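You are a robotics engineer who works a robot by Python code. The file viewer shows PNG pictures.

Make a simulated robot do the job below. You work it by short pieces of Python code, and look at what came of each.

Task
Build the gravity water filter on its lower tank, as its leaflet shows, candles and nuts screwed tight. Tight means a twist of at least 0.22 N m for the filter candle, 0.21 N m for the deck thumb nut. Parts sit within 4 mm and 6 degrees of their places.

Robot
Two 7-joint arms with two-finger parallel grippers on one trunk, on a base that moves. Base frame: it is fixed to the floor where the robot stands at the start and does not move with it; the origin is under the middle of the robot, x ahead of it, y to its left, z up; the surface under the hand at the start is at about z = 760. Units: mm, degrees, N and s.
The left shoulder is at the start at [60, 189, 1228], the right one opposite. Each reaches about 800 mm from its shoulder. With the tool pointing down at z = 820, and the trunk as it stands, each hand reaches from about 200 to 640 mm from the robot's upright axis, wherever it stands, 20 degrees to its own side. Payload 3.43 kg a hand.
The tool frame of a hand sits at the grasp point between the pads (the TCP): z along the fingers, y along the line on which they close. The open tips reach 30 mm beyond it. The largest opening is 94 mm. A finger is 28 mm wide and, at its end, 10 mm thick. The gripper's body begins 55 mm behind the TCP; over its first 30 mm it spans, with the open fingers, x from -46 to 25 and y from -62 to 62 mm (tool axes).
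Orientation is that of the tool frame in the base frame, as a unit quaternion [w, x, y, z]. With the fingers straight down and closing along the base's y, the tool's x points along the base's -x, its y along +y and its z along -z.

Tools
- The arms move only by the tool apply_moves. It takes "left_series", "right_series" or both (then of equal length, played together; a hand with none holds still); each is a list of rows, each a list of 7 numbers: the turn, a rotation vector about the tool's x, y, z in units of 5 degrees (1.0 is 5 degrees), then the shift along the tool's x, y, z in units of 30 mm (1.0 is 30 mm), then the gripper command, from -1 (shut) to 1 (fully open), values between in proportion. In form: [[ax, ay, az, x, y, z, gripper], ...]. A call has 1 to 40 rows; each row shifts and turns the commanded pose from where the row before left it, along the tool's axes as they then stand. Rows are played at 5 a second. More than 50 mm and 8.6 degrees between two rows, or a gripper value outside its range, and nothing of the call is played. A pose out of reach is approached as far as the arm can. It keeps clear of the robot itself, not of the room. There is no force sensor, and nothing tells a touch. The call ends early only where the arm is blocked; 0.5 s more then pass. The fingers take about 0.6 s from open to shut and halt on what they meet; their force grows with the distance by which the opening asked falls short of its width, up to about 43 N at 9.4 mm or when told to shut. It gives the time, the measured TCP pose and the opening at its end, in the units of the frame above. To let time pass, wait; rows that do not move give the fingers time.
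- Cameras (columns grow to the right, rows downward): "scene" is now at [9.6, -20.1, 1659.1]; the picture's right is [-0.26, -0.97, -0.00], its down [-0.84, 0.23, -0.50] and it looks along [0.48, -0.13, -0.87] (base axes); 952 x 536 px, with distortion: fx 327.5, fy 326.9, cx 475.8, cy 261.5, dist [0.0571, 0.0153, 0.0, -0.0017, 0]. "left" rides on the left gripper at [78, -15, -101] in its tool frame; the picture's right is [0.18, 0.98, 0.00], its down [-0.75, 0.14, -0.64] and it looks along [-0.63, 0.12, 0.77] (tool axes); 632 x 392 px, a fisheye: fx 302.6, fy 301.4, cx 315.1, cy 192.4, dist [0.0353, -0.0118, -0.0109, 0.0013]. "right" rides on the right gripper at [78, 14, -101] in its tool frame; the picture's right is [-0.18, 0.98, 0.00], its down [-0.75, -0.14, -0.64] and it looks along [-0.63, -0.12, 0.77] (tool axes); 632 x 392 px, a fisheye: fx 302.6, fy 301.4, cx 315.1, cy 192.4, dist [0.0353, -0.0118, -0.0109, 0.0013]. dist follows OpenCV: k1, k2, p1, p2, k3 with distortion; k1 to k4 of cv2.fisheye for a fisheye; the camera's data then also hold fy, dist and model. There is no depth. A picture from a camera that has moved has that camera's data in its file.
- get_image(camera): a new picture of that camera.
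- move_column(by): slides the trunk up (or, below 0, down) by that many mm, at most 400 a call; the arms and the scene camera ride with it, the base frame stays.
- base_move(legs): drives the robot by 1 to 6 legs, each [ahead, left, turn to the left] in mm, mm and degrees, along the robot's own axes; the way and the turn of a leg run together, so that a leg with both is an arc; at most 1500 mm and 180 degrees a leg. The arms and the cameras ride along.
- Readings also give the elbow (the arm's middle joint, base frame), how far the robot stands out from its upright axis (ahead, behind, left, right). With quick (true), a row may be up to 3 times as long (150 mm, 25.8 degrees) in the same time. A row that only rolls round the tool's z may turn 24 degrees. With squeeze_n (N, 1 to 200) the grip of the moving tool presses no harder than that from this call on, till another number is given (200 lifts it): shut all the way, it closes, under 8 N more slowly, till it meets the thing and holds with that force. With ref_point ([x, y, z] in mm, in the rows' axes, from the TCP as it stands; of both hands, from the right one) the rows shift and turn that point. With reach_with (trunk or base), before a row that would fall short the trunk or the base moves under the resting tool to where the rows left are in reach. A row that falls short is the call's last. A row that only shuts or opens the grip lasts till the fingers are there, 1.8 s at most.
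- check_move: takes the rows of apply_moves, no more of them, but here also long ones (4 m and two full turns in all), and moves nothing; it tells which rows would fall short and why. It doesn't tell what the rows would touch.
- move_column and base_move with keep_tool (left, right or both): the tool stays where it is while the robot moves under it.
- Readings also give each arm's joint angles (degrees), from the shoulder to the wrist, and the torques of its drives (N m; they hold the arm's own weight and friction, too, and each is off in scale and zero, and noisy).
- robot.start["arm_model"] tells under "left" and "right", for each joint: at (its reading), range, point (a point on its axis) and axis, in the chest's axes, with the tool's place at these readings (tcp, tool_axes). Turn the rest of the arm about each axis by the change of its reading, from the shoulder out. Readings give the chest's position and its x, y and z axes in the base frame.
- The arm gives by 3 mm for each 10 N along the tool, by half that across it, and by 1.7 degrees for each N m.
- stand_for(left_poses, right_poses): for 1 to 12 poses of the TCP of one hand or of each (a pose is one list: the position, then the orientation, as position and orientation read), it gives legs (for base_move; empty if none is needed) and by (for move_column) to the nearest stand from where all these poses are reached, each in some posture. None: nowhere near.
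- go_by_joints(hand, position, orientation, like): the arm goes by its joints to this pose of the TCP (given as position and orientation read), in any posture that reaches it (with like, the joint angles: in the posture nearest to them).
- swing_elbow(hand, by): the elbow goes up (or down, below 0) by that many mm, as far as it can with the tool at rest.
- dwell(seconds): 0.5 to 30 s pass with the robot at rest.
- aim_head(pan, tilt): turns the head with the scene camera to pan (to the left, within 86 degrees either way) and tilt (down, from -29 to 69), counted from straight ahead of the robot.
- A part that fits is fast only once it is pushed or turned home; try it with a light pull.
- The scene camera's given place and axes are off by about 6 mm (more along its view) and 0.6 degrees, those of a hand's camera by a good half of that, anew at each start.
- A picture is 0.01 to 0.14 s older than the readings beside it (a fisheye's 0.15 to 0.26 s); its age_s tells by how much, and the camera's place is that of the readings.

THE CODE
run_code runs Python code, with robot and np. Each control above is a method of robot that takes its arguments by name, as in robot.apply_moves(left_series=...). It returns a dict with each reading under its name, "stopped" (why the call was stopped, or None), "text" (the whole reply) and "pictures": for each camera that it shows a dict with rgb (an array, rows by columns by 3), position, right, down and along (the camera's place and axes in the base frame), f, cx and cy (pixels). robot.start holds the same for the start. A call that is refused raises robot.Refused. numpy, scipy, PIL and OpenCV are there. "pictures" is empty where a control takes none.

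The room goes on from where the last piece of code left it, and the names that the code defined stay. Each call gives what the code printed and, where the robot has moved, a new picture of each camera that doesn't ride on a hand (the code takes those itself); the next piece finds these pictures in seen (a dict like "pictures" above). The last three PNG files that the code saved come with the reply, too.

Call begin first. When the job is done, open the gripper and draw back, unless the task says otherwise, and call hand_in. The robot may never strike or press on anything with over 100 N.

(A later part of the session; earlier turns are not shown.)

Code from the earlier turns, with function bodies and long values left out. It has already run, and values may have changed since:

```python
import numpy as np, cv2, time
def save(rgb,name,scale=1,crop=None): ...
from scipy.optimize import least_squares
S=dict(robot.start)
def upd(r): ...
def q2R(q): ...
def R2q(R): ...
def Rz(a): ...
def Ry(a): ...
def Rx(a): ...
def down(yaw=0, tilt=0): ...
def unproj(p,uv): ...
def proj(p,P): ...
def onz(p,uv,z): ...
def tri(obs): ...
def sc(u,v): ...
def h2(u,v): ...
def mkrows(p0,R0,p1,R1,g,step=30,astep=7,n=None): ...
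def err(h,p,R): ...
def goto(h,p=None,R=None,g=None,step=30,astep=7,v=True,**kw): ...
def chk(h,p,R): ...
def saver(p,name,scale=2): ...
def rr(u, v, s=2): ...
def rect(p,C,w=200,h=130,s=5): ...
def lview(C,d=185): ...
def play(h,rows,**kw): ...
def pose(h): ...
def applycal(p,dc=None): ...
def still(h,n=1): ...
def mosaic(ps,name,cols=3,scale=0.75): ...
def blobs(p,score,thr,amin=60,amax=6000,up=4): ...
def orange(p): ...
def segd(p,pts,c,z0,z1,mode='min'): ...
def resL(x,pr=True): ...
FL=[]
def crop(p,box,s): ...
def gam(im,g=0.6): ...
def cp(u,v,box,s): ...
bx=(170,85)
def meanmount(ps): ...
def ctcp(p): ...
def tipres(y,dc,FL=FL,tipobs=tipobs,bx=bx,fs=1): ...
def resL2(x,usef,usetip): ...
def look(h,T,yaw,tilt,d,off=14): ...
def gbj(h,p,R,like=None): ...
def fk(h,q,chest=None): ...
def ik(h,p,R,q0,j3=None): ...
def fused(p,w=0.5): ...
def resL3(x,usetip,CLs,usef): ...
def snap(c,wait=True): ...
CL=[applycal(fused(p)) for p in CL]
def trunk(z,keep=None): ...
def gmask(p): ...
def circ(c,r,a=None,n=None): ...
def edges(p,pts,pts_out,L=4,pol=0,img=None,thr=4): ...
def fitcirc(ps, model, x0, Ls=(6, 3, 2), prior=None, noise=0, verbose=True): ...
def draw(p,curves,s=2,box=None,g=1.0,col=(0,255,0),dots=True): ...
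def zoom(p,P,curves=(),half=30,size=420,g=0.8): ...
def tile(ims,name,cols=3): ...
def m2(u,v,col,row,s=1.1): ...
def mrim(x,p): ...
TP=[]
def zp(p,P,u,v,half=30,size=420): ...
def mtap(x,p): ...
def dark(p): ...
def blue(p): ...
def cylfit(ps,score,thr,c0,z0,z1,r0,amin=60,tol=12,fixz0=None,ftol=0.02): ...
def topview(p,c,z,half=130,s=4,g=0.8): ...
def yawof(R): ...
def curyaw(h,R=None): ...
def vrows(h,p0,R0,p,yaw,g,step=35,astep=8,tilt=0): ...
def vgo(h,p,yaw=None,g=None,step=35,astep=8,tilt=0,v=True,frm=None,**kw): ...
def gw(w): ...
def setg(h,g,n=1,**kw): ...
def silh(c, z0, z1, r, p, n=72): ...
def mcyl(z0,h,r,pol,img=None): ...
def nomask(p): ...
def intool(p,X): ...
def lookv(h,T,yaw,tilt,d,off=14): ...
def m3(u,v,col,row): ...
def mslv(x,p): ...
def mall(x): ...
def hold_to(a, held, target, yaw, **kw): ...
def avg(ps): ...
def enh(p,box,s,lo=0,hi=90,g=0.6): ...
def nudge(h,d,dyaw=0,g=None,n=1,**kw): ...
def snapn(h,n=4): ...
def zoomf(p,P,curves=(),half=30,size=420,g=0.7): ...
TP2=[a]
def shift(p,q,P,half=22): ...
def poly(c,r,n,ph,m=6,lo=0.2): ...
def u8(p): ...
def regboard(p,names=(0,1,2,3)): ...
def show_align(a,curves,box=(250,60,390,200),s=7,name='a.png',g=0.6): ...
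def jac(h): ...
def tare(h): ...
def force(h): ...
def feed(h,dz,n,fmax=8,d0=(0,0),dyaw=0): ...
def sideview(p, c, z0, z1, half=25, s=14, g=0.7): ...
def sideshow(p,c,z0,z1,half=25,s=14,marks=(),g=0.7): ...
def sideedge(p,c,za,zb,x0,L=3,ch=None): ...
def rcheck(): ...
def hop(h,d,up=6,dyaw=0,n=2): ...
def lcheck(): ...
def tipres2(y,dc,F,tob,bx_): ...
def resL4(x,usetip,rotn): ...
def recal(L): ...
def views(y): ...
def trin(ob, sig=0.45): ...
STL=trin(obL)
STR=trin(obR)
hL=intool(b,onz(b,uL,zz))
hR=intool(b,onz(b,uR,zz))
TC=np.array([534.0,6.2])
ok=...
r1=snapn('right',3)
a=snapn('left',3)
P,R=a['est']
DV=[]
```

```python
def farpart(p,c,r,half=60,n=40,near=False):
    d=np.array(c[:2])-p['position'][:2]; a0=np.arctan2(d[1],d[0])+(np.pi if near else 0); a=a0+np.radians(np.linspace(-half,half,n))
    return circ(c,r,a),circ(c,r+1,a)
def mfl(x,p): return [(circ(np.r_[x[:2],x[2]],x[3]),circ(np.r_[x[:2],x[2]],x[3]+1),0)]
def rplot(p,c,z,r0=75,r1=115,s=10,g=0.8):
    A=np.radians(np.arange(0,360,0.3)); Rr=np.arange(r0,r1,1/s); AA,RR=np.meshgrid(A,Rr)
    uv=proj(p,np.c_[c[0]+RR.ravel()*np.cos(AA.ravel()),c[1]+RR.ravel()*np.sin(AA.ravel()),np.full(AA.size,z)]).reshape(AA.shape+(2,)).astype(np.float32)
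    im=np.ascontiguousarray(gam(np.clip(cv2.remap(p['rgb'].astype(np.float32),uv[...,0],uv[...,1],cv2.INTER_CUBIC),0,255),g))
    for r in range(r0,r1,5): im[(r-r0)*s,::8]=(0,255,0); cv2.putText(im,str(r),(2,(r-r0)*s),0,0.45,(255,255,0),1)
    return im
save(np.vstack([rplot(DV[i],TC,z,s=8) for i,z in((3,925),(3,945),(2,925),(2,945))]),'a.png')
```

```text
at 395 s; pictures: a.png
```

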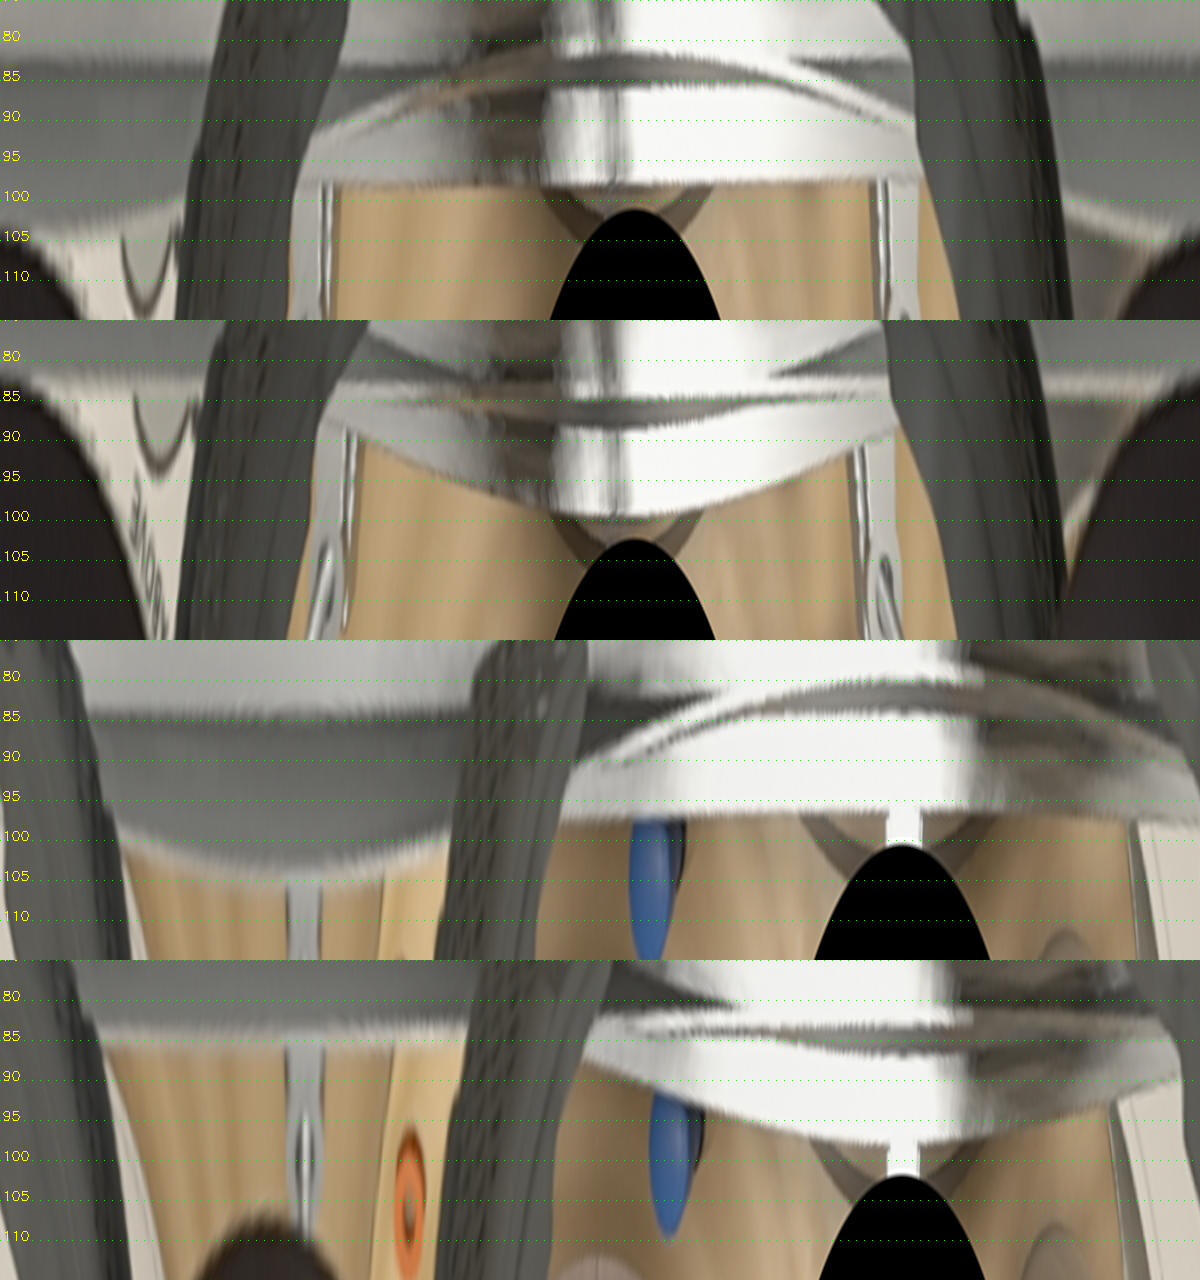

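```python
vgo('right',[430,-340,1090],0,v=False)
vgo('left',[430,200,1010],0,g=gw(42),v=False)
trunk(1165)
vgo('left',[405,187.5,845],0)
a=snapn('left',3); print(a['est'][0])
def tvshow(p,c,z,half=20,s=16,g=0.6):
    tv=np.ascontiguousarray(topview(u8(p),c,z,half,s,g)); m=int(half*s)
    for k in range(-20,21,5):
        cv2.line(tv,(m+s*k,0),(m+s*k,12),(0,255,0),1);cv2.line(tv,(0,m+s*k),(12,m+s*k),(0,255,0),1)
    cv2.drawMarker(tv,(m,m),(0,255,0)); return tv
def mnut(x,p):
    # x: cx,cy,ztop,apothem,phase(deg of a vertex)
    V=poly(x[:3],x[3],10,x[4],5); Vo=poly(x[:3],x[3]+1,10,x[4],5); o=[]
    return [(V[5*i:5*i+5],Vo[5*i:5*i+5],0) for i in range(10)]
save(tvshow(a,[405,187.5],784,22),'a.png')
```

```text
trunk 1166.0 None [431.08 200.5  896.7 ] [ 429.44 -340.2   979.  ]
left at [404.7  188.02 846.3 ] err [-0.3   0.52  1.3 ] [-0.36  0.05  0.13] w 42.2 j [0.2, 37.6, 32.8, 99.1, 2.0, 10.4, -2.0]
[404.56 187.82 846.76]
at 401 s; pictures: scene, a.png
```

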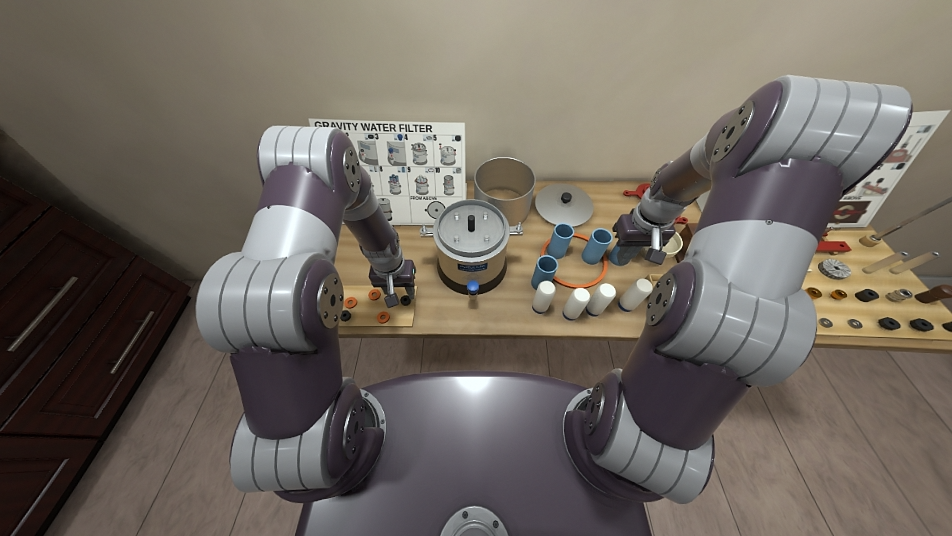

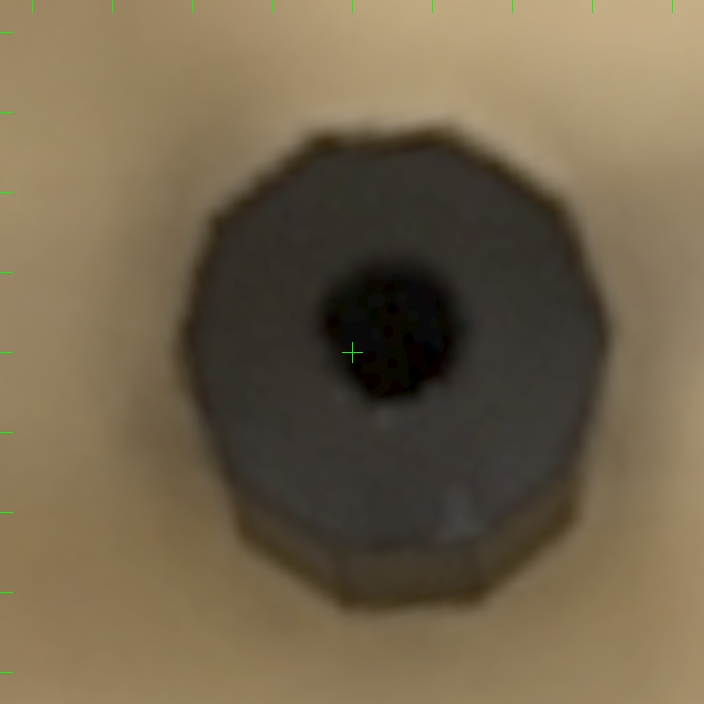

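```python
NA=[405.8,185,780]
VN=[TP[2],TP[3],TP2[3],CL[9],CL[14],CL[1],CL[13],TP[1]]
tile([zoomf(p,NA,half=28,size=440,g=0.55) for p in VN],'a.png',3)
```

```text
at 401 s; pictures: a.png
```

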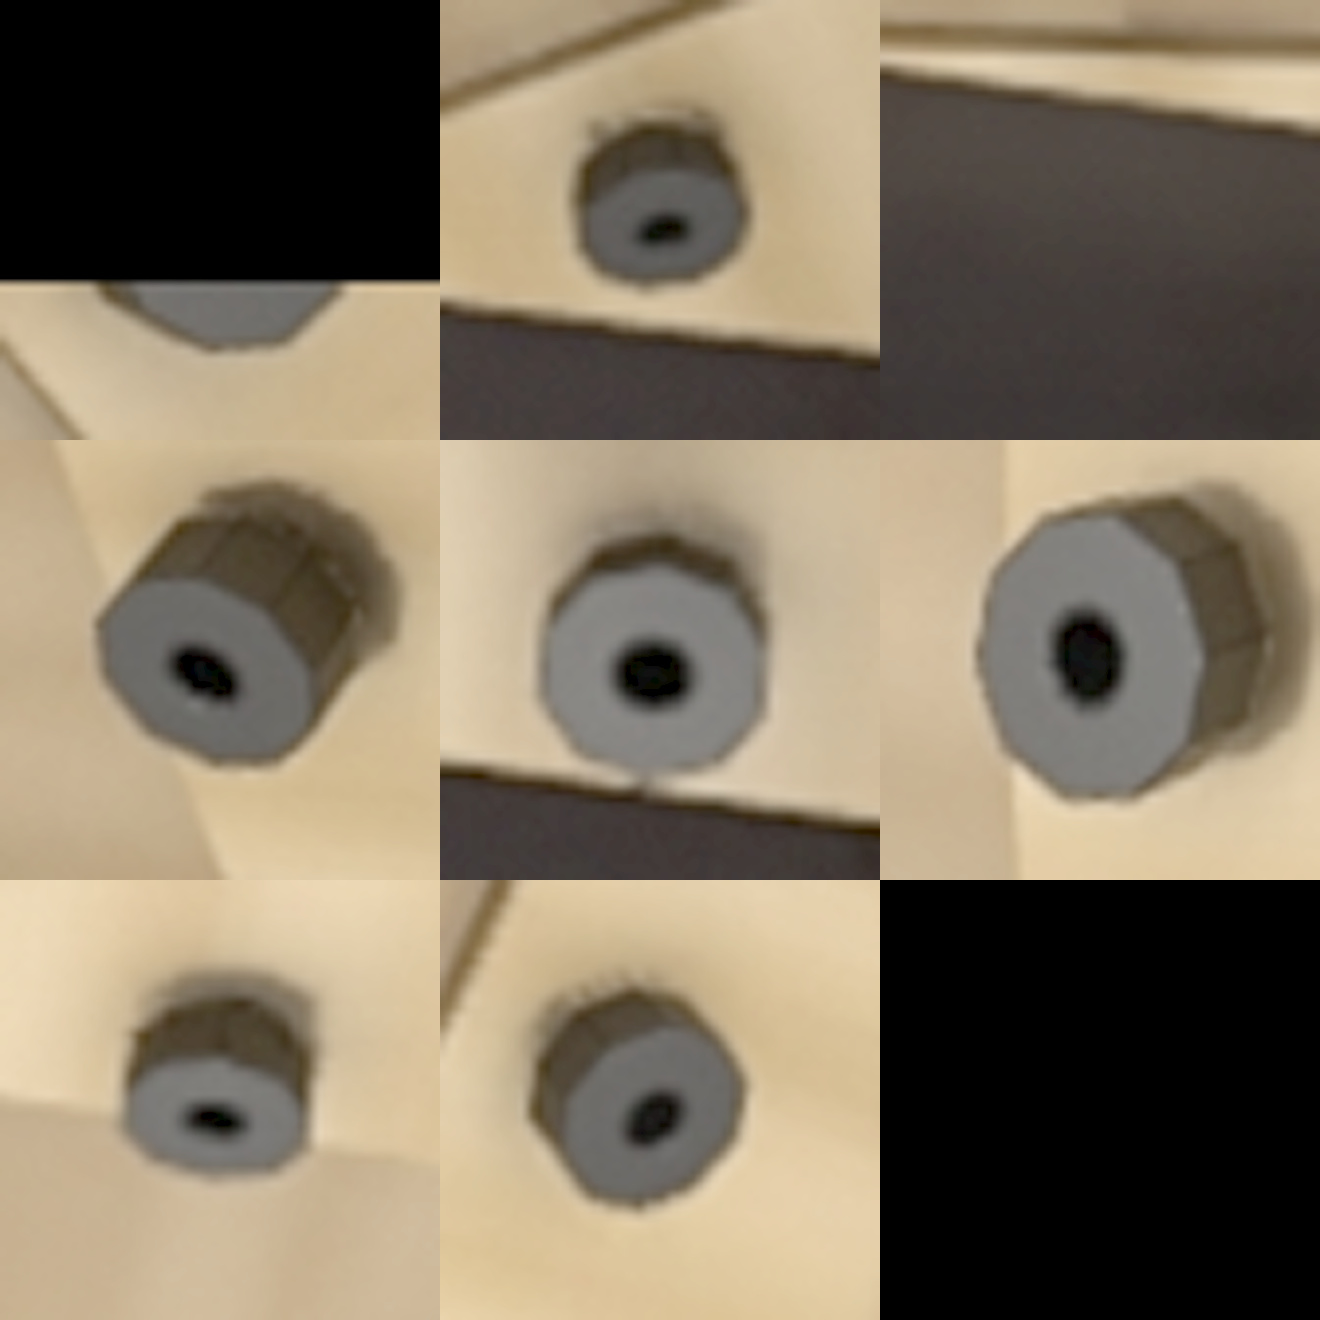

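```python
nt=trin([(VN[i],zp(VN[i],NA,*uv,28,440)) for i,uv in [(1,(663,229)),(3,(205,673)),(4,(652,674)),(5,(1089,657)),(6,(215,1119)),(7,(654,1118))]]+[(a,proj(a,[405.9,184.9,784])[0])])
save(np.hstack([sideshow(VN[i],nt,745,805,20,12,(-13,0,13),g=0.55) for i in (3,6,1)]),'a.png')
for i in (3,6,1): d=nt-VN[i]['position']; print(-d[2]/np.hypot(d[0],d[1]))
```

```text
[405.39 184.4  782.26] res [0.6 0.3 1.  0.8 1.  1.8 2.2] sd [0.41 0.4  0.53]
0.7840784776315584
0.7572282095141722
0.8988619545059019
at 401 s; pictures: a.png
```

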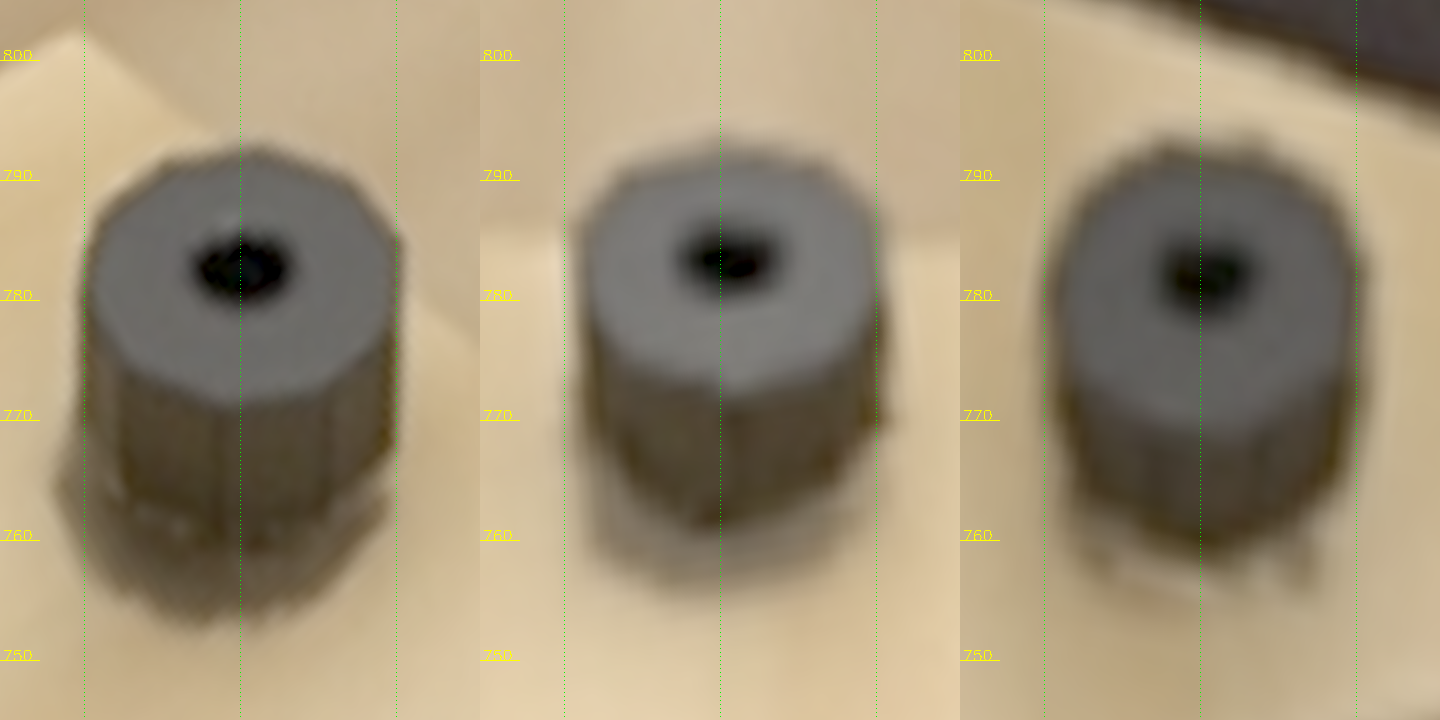

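```python
trunk(1125,'left')
vgo('left',[406.3,184.6,815],-16.6,g=gw(36),step=12)
a=snapn('left',3); print(a['est'][0])
def fitnut(p,c,ph,free=False):
    q=nomask(p) if False else p
    x=fitcirc([q],lambda x,p:mnut(np.r_[x[:2],x[3] if free else c[2],12.75,x[2]],p),[c[0],c[1],ph]+([c[2]] if free else []),(4,2.5,2)); return x
x=fitnut(a,[406.3,184.6,782.5],-88.6); x2=fitnut(a,[406.3,184.6,782.5],-88.6,True)
save(np.hstack([tvshow(a,[406.3,184.6],782.5,20),zoomf(a,[406.3,184.6,782.5],[poly([x[0],x[1],782.5],12.75,10,x[2],3)],40,640,0.6)]),'a.png')
```

```text
trunk 1126.0 None [403.92 186.43 848.3 ] [ 429.74 -339.87  935.  ]
left at [408.33 186.09 811.7 ] err [ 2.03  1.49 -3.3 ] [0.22 0.24 0.04] w 36.5 j [-0.4, 37.3, 32.2, 98.9, -0.6, 11.8, -15.4]
[407.98 185.83 812.49]
fit [407.31 184.97 -87.46] n 38 med px 0.54 inl 0.55
fit [403.07 185.54 -86.87 788.75] n 41 med px 0.13 inl 0.98
at 404 s; pictures: scene, a.png
```

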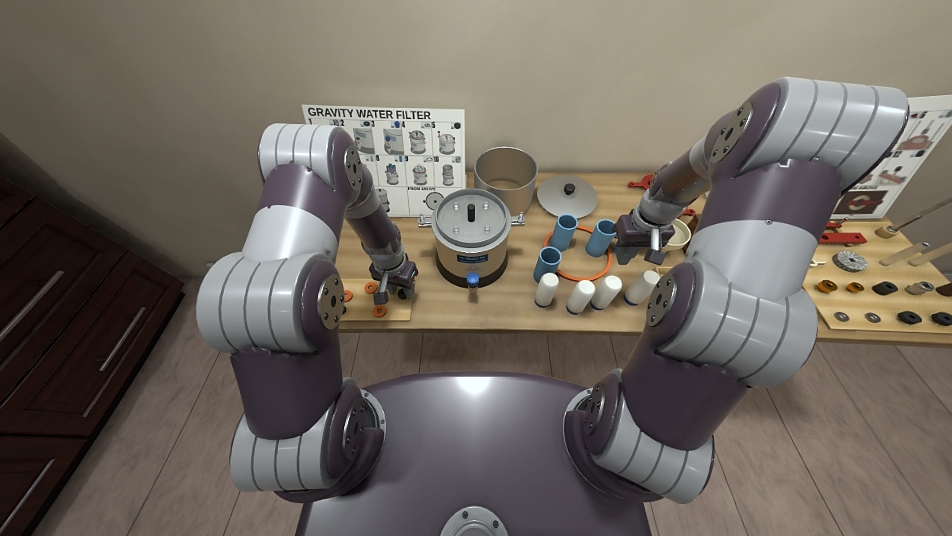

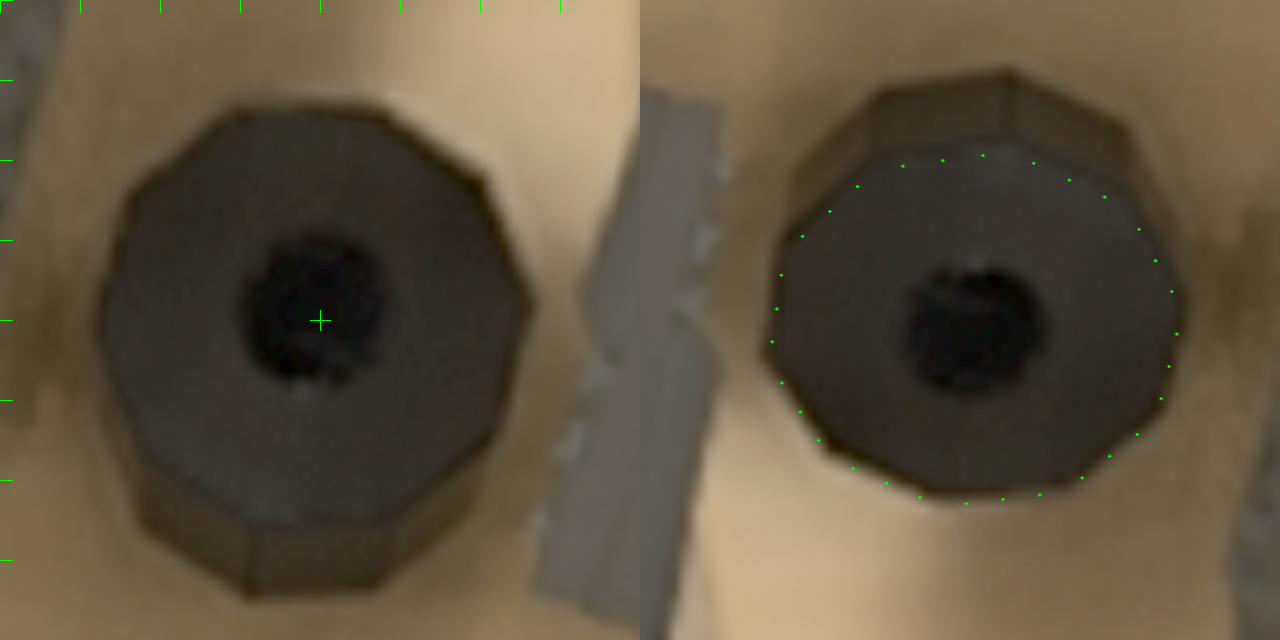

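```python
vgo('left',[406.7,184.9,802],-15.5,frm=a['est'],step=6)
a=snapn('left',3); print(a['est'][0]); tare('left')
print(setg('left',-1,squeeze_n=25)); b=snapn('left',3); print(b['est'][0],S['left_gripper_width'],force('left'))
nudge('left',[0,0,40],n=3); c=snapn('left',3)
x=fitcirc([nomask(a)],lambda x,p:mnut(x,p),[406.7,184.9,782.5,13.1,-87.5],(2,2),prior=lambda x:[(x[2]-782.5)/0.01])
P=b['est'][0]
save(np.hstack([tvshow(p,p['est'][0][:2],p['est'][0][2]-(P[2]-782.5),20) for p in (b,c)]),'a.png')
```

```text
left at [405.23 184.69 803.2 ] err [-1.47 -0.21  1.2 ] [ 0.12 -0.11 -0.44] w 36.5 j [-0.5, 38.4, 33.0, 98.5, -1.0, 9.9, -14.2]
[404.46 184.75 803.38]
26.9
[405.7  184.57 803.43] 26.9 [-0.01 -0.51 -0.73]
fit [405.63 184.64 782.5   13.41 -87.89] n 44 med px 0.15 inl 0.93
at 409 s; pictures: scene, a.png
```

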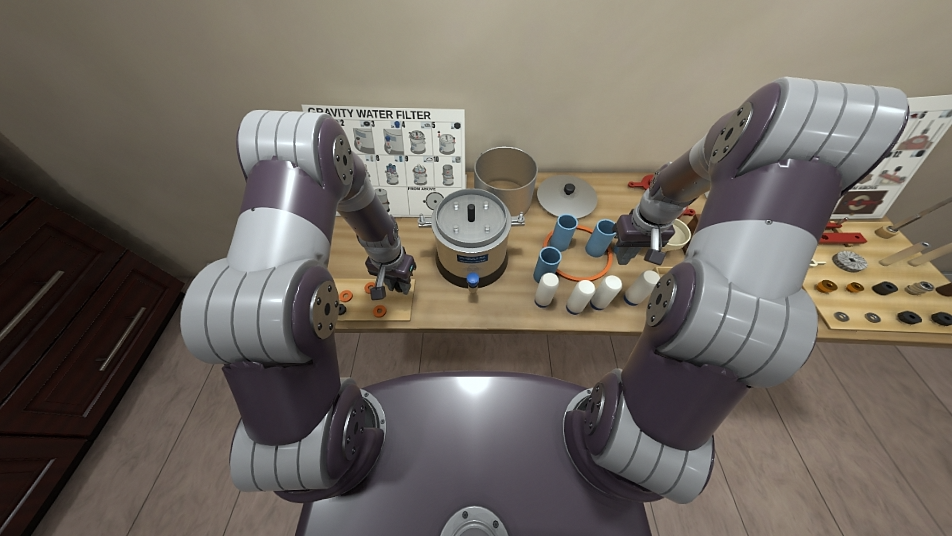

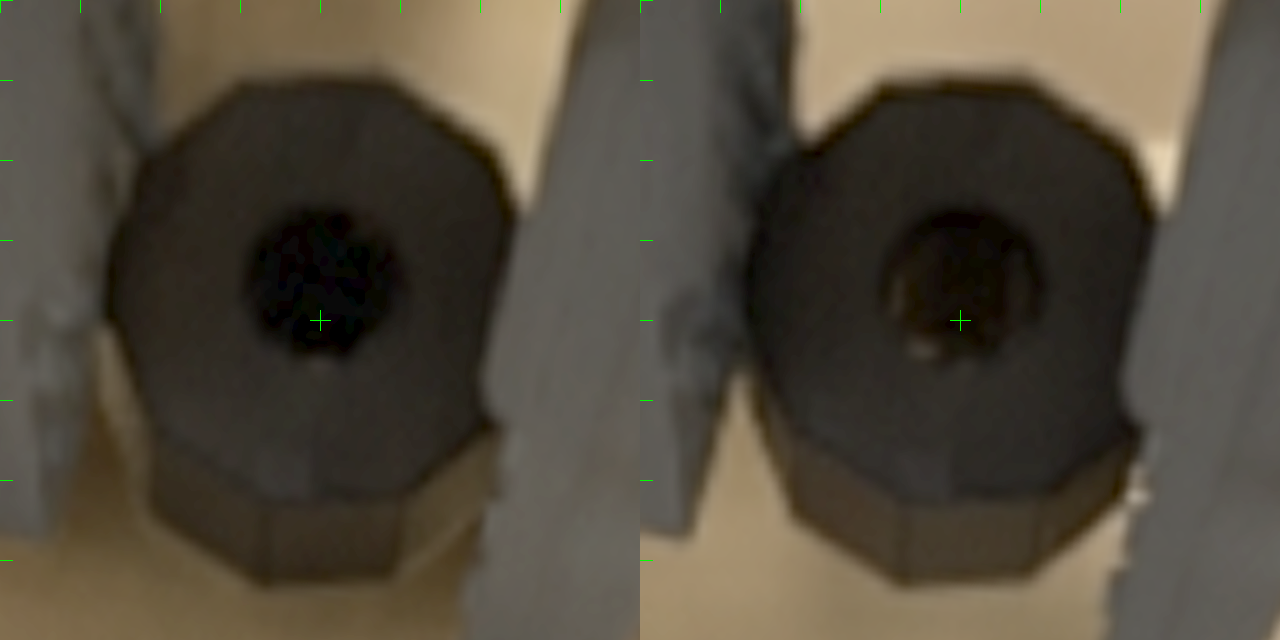

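```python
def held_nut(p,zt):
    P,R=p['est']; yaw=yawof(R)
    def m(x,q):
        V=poly([x[0],x[1],P[2]-x[2]],13.5,10,yaw+x[3],5); Vo=poly([x[0],x[1],P[2]-x[2]],14.5,10,yaw+x[3],5)
        return [(V[5*i:5*i+5],Vo[5*i:5*i+5],0) for i in (8,9,0,1,4,5)]
    x=fitcirc([nomask(p)],m,[P[0]+1.5,P[1],zt,0],(3,2,1.5),prior=lambda x:[(x[2]-zt)/0.5])
    v=intool(p,[x[0],x[1],P[2]-x[2]]); print('nut top in tool',v,'phase',x[3]); return v
held_nut(c,21.5)
nudge('left',[0,0,-34],n=3); tare('left'); feed('left',2,4,2.5)
setg('left',gw(33),squeeze_n=200)
fw=down(-15.5)@np.array([-2.3,0,0]); hop('left',[fw[0],fw[1],0.5],up=5)
print(setg('left',-1,squeeze_n=25)); b=snapn('left',3); print(b['est'][0],S['left_gripper_width'])
nudge('left',[0,0,40],n=3); c=snapn('left',3); zt=b['est'][0][2]-782.2
HN=held_nut(c,zt)
save(np.hstack([tvshow(p,p['est'][0][:2],p['est'][0][2]-zt,20) for p in (b,c)]),'a.png')
```

```text
fit [407.59 185.    21.63   0.22] n 29 med px 0.16 inl 0.97
nut top in tool [-2.39  0.33 21.64] phase 0.21870317849919188
   [405.59 184.29 806.4 ] F [-0.18  0.38  1.21]
   [405.28 184.28 804.  ] F [-0.16  0.33  1.13]
   [406.21 184.64 803.  ] F [-0.16  0.91  0.96]
   [404.96 185.12 802.5 ] F [-0.37 -0.77  3.24]
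26.9
[407.48 185.36 800.87] 26.9
fit [405.85 184.85  18.9   -2.58] n 26 med px 0.16 inl 0.92
nut top in tool [ 1.39 -0.29 18.9 ] phase -2.580944212138289
at 416 s; pictures: scene, a.png
```

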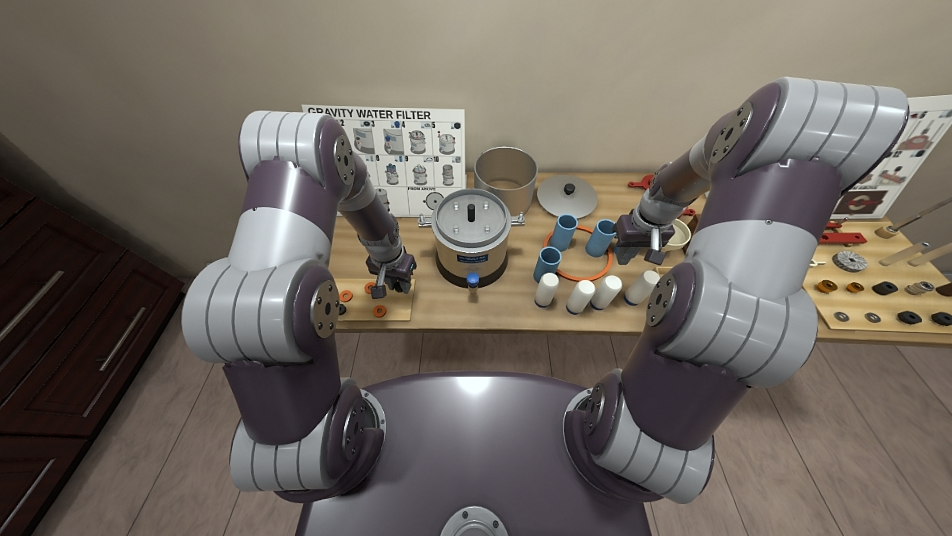

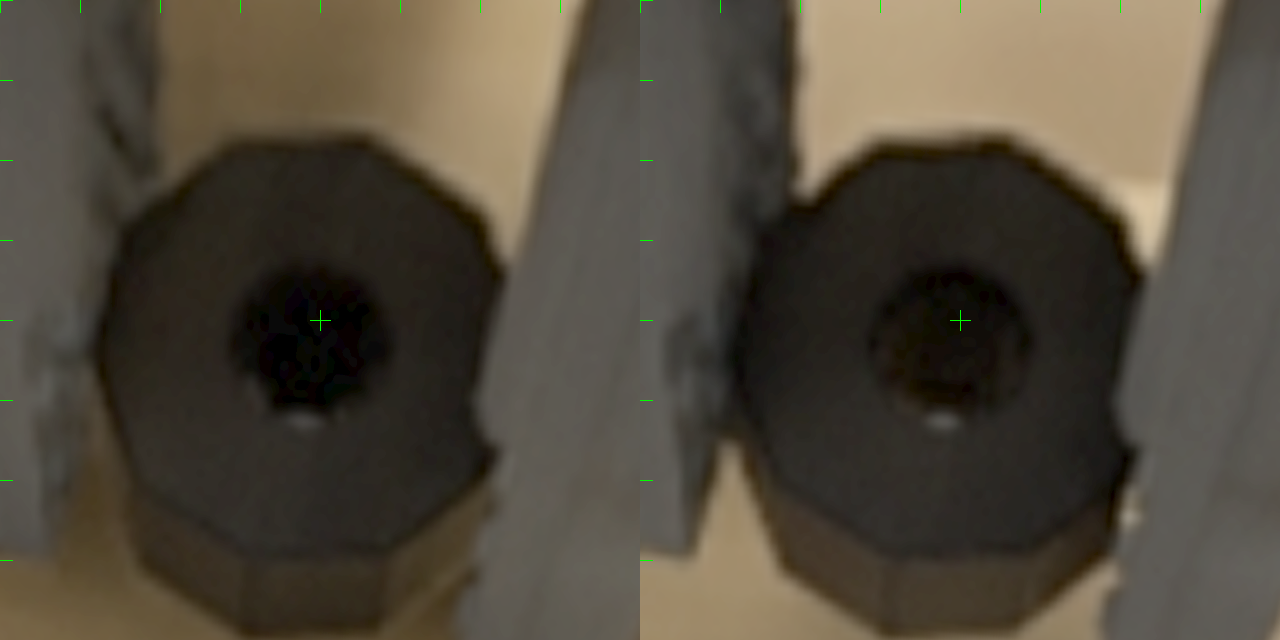

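```python
def meas_nut(p,c,ph,sz=0.5,sides=(8,9,0,1,4,5),verbose=False):
    # ph: phase of a vertex in the work frame. returns centre of top, phase
    yaw=yawof(p['est'][1])
    def m(x,q):
        k=np.round((x[3]-yaw)/36); f=x[3]-36*k
        V=poly(x[:3],13.5,10,f,5); Vo=poly(x[:3],14.5,10,f,5)
        return [(V[5*i:5*i+5],Vo[5*i:5*i+5],0) for i in sides]
    x=fitcirc([nomask(p)],m,[*c,ph],(4,2.5,1.5),prior=lambda x:[(x[2]-c[2])/sz],verbose=verbose)
    return x
def servo(h,fn,tol=0.45,ztol=1.2,it=6,up=4):
    for i in range(it):
        p=snapn(h,2); e=fn(p); print('   servo err',e)
        if np.hypot(e[0],e[1])<tol and abs(e[2])<ztol: break
        if i<it-1: hop(h,e*np.array([.85,.85,.8]),up=up)
    return p,e
nudge('left',[0,0,-35],n=3); tare('left'); feed('left',2,5,2.5)
setg('left',gw(33),squeeze_n=200)
def fn(p):
    x=meas_nut(p,[406,184.8,782.2],-15.5); return x[:3]+[0,0,20]-p['est'][0]
servo('left',fn)
print(setg('left',-1,squeeze_n=25)); b=snapn('left',3); print(b['est'][0],S['left_gripper_width'])
nudge('left',[0,0,40],n=3); c=snapn('left',3); zt=b['est'][0][2]-782.2
HN=held_nut(c,zt)
save(np.hstack([tvshow(p,p['est'][0][:2],p['est'][0][2]-zt,20) for p in (b,c)]),'a.png')
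```

```text
[406.9  184.79 804.  ] F [-0.62 -0.12  1.58]
   [408.92 184.28 801.4 ] F [-0.09 -0.64 -0.16]
   [408.17 184.   801.2 ] F [-1.05  0.91  6.45]
   servo err [-1.88  0.02  2.33]
   servo err [ 0.23  0.67 -0.14]
   servo err [-0.74 -0.51  1.03]
   servo err [ 1.06  0.25 -1.61]
   servo err [-0.81  0.44  0.81]
   servo err [-0.08 -0.64  1.13]
26.9
[405.59 185.58 801.76] 26.9
fit [407.84 185.35  20.56   0.22] n 26 med px 0.14 inl 0.96
nut top in tool [-1.61  0.28 20.56] phase 0.21531813869652383
at 430 s; pictures: scene, a.png
```

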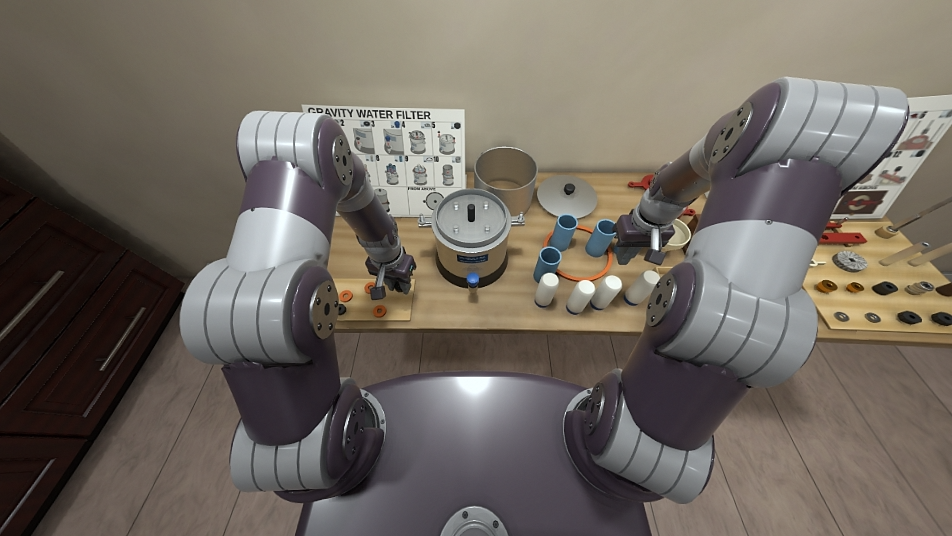

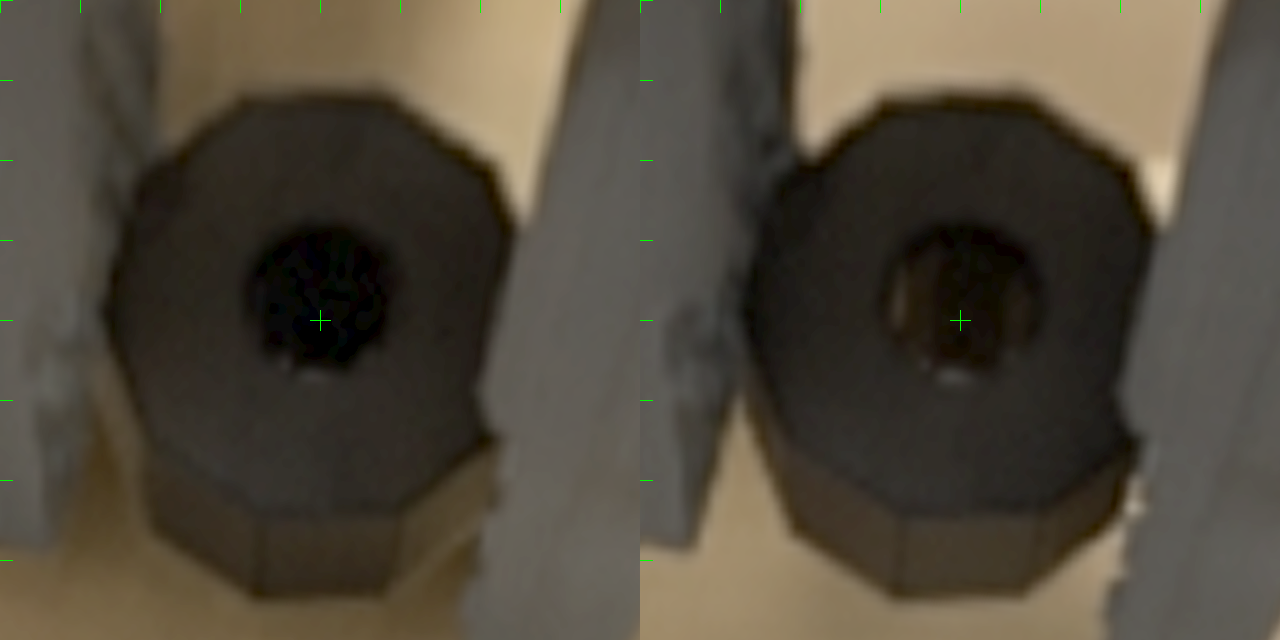

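```python
HN=np.array([-1.35,0.15,20.2]); HNb=HN+[0,0,15.3]
vgo('left',[410,200,905],0,v=False)
trunk(1265)
vgo('left',[500,150,1020],70,v=False)
a=snap('left'); hold_to(a,HNb,[STL[0],STL[1],965],50,step=25)
a1=snapn('left',3)
hold_to(a1,HNb,[STL[0],STL[1],956],140,step=25)
a=snapn('left',3)
def nutview(a,X,H=HN):
    P,R=a['est']; n=P+R@H; t=sideview(a,X,900,901)[3]; print('nut',n,'off',n[:2]-X[:2],'t',t,'off t',(n-X)@t)
    return np.hstack([sideshow(a,X,880,1000,20,7,(-11,-4,0,4,11),g=0.7),zoomf(a,X+[0,0,0],[circ([X[0],X[1],925],11)[::4],circ(n,4.7)[::8]],55,840,0.7)])
save(nutview(a1,STL),'a.png'); save(nutview(a,STL),'b.png')
```

```text
trunk 1262.5 None [ 408.23  199.76 1043.3 ] [ 429.04 -340.56 1073.4 ]
left at [ 530.87  125.27 1000.8 ] err [0.39 0.06 0.3 ] [-0.41 -0.01  0.18] w 26.9 j [-7.3, 48.8, 17.4, 76.1, 0.7, 37.5, 57.0]
left at [533.76 125.84 992.3 ] err [1.39 0.25 0.8 ] [-0.08  0.24 -0.02] w 26.9 j [-7.3, 50.1, 17.8, 74.5, 0.2, 37.6, 147.3]
nut [531.51 126.04 980.13] off [ 0.27 -0.3 ] t [ 0.86 -0.51  0.  ] off t 0.3845023086200757
nut [531.98 126.43 972.26] off [0.75 0.09] t [0.5  0.86 0.  ] off t 0.4501795416414888
at 441 s; pictures: scene, a.png, b.png
```

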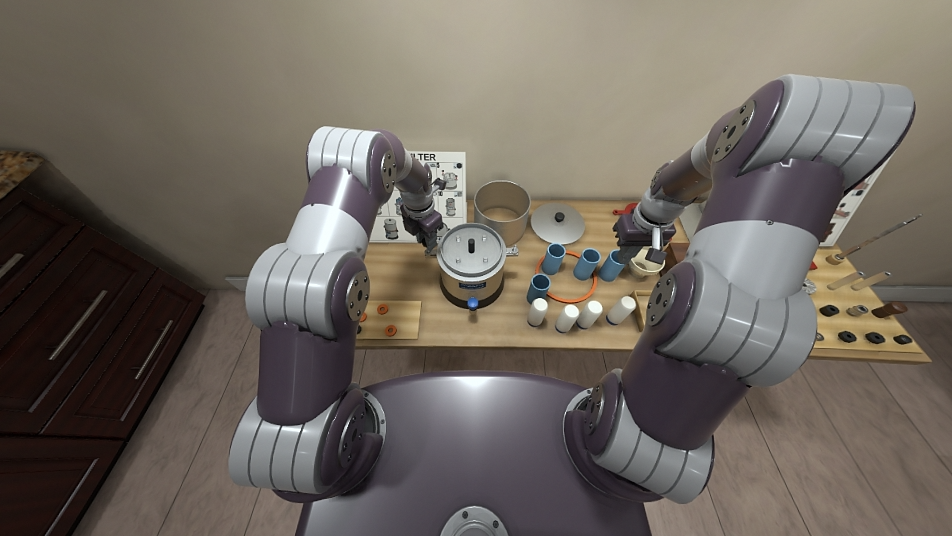

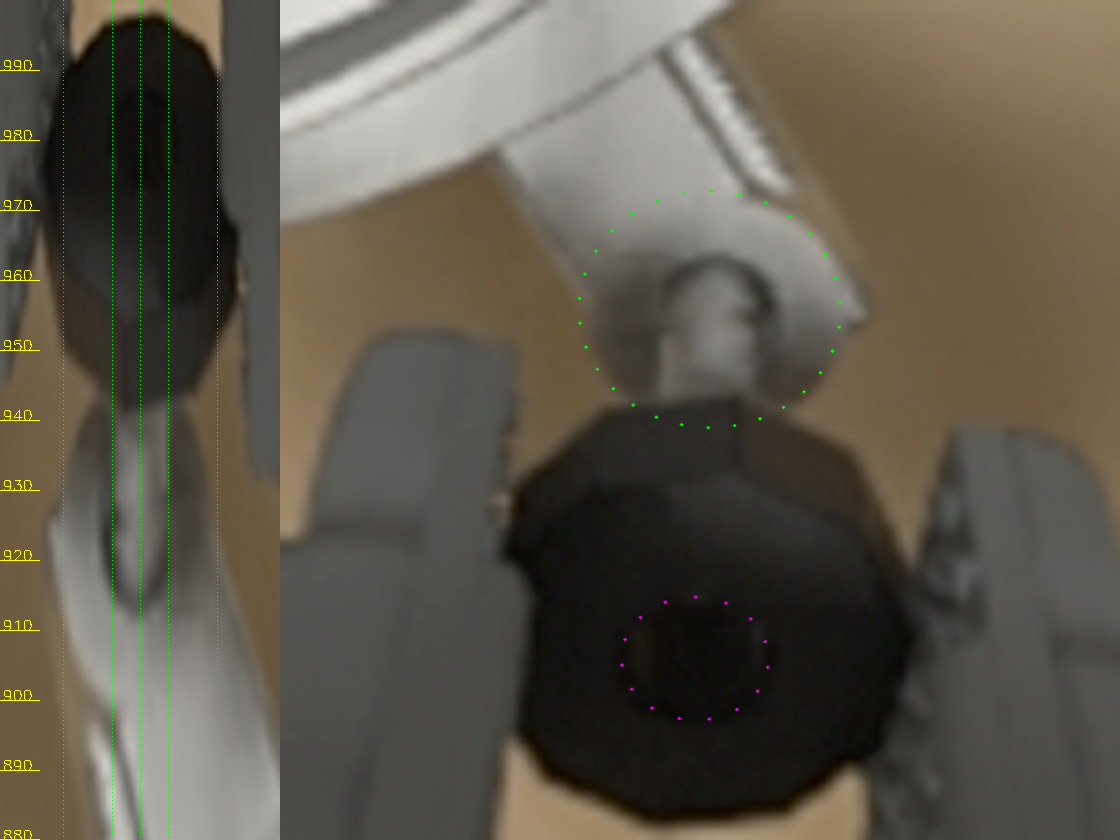

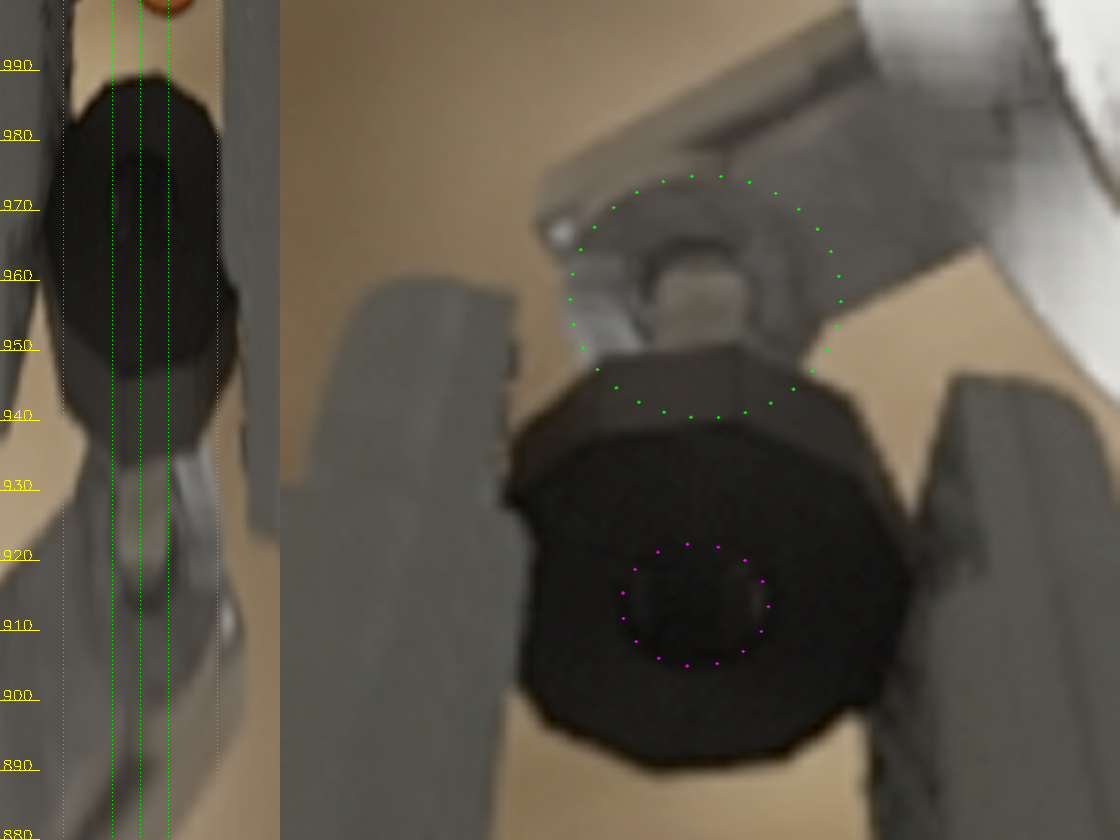

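```python
nudge('left',[-0.6,0.4,-6],n=3); tare('left'); print(pose('left')[0])
feed('left',1.5,12,5)
a=snapn('left',3); save(nutview(a,STL),'a.png')
```

```text
[532.44 126.19 986.7 ]
   [531.46 124.85 984.1 ] F [ 0.05 -0.4   0.78]
   [532.25 126.12 983.2 ] F [ 0.21 -0.23  0.15]
   [532.05 126.36 982.2 ] F [-0.16  0.06  0.41]
   [533.12 125.81 981.6 ] F [-0.02 -0.22 -0.11]
   [531.21 126.9  978.8 ] F [-0.4   0.43  0.25]
   [532.71 126.61 977.  ] F [-0.13 -0.01  0.19]
   [532.81 125.8  976.3 ] F [-0.08 -0.37 -0.04]
   [532.82 126.87 974.4 ] F [-0.15 -0.39  0.13]
   [531.08 126.1  973.5 ] F [-0.25 -0.14  0.16]
   [533.13 126.35 972.2 ] F [-0.98  0.63  1.08]
   [531.94 126.11 969.9 ] F [-0.72  0.5   0.35]
   [532.55 125.91 969.3 ] F [-0.18 -0.4   0.09]
nut [530.59 126.48 948.6 ] off [-0.64  0.13] t [0.51 0.86 0.  ] off t -0.2138158433894194
at 450 s; pictures: scene, a.png
```

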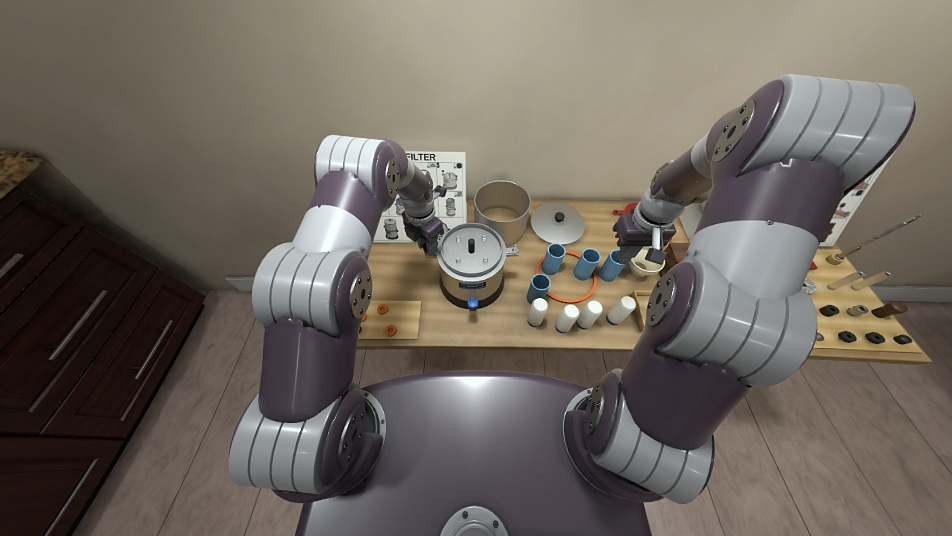

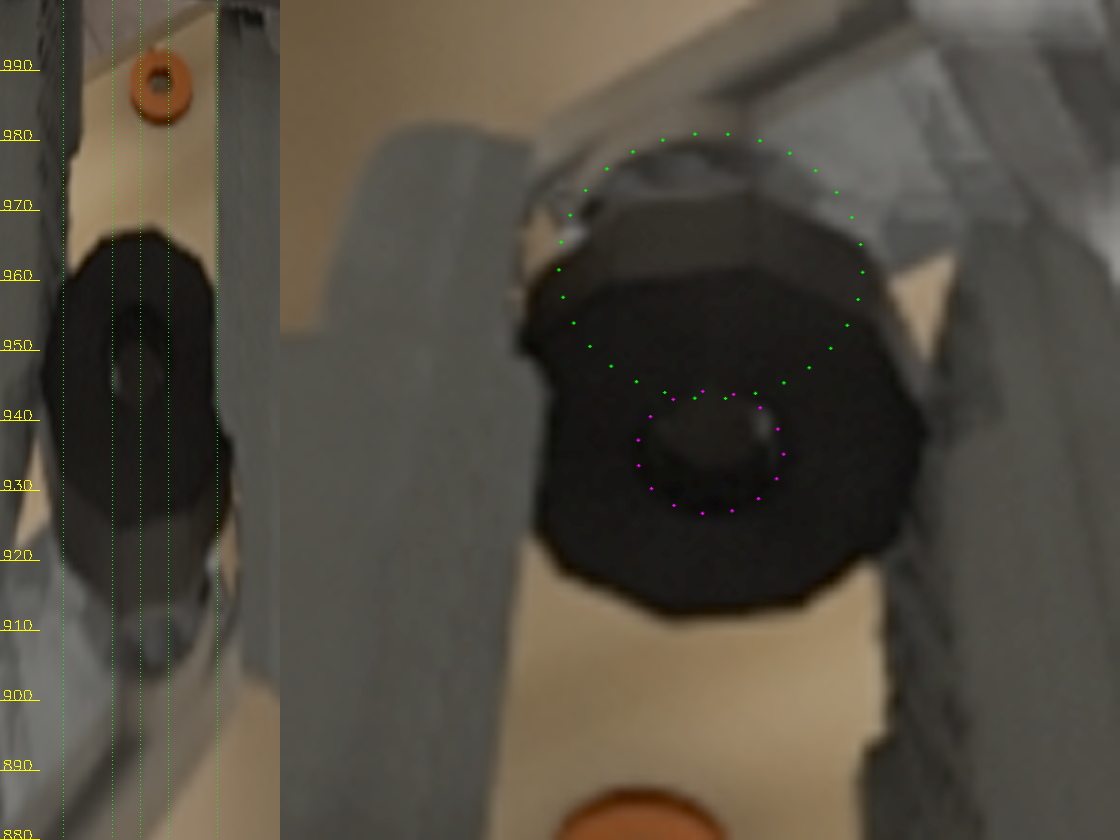

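```python
feed('left',1.2,10,4)
a=snapn('left',3); save(nutview(a,STL),'a.png'); print(S['left_joint torques'],S['left_joint angles'])
```

```text
[530.81 126.53 969.5 ] F [-0.66  0.68  0.43]
   [532.17 125.23 967.2 ] F [-0.54  0.8  -0.35]
   [532.1  125.95 966.5 ] F [-0.36 -0.12  0.34]
   [532.58 125.28 965.6 ] F [-0.59  0.98  0.52]
   [531.09 126.64 963.9 ] F [-1.9   1.41  1.67]
   [531.13 126.54 963.9 ] F [-2.85  2.17  4.71]
nut [529.99 127.21 943.55] off [-1.25  0.87] t [0.51 0.86 0.  ] off t 0.10768721364743512
[-1.81, -16.19, -9.62, -2.44, 0.24, -0.92, 0.2] [-7.3, 54.0, 18.5, 72.2, 0.1, 35.5, 147.3]
at 454 s; pictures: scene, a.png
```

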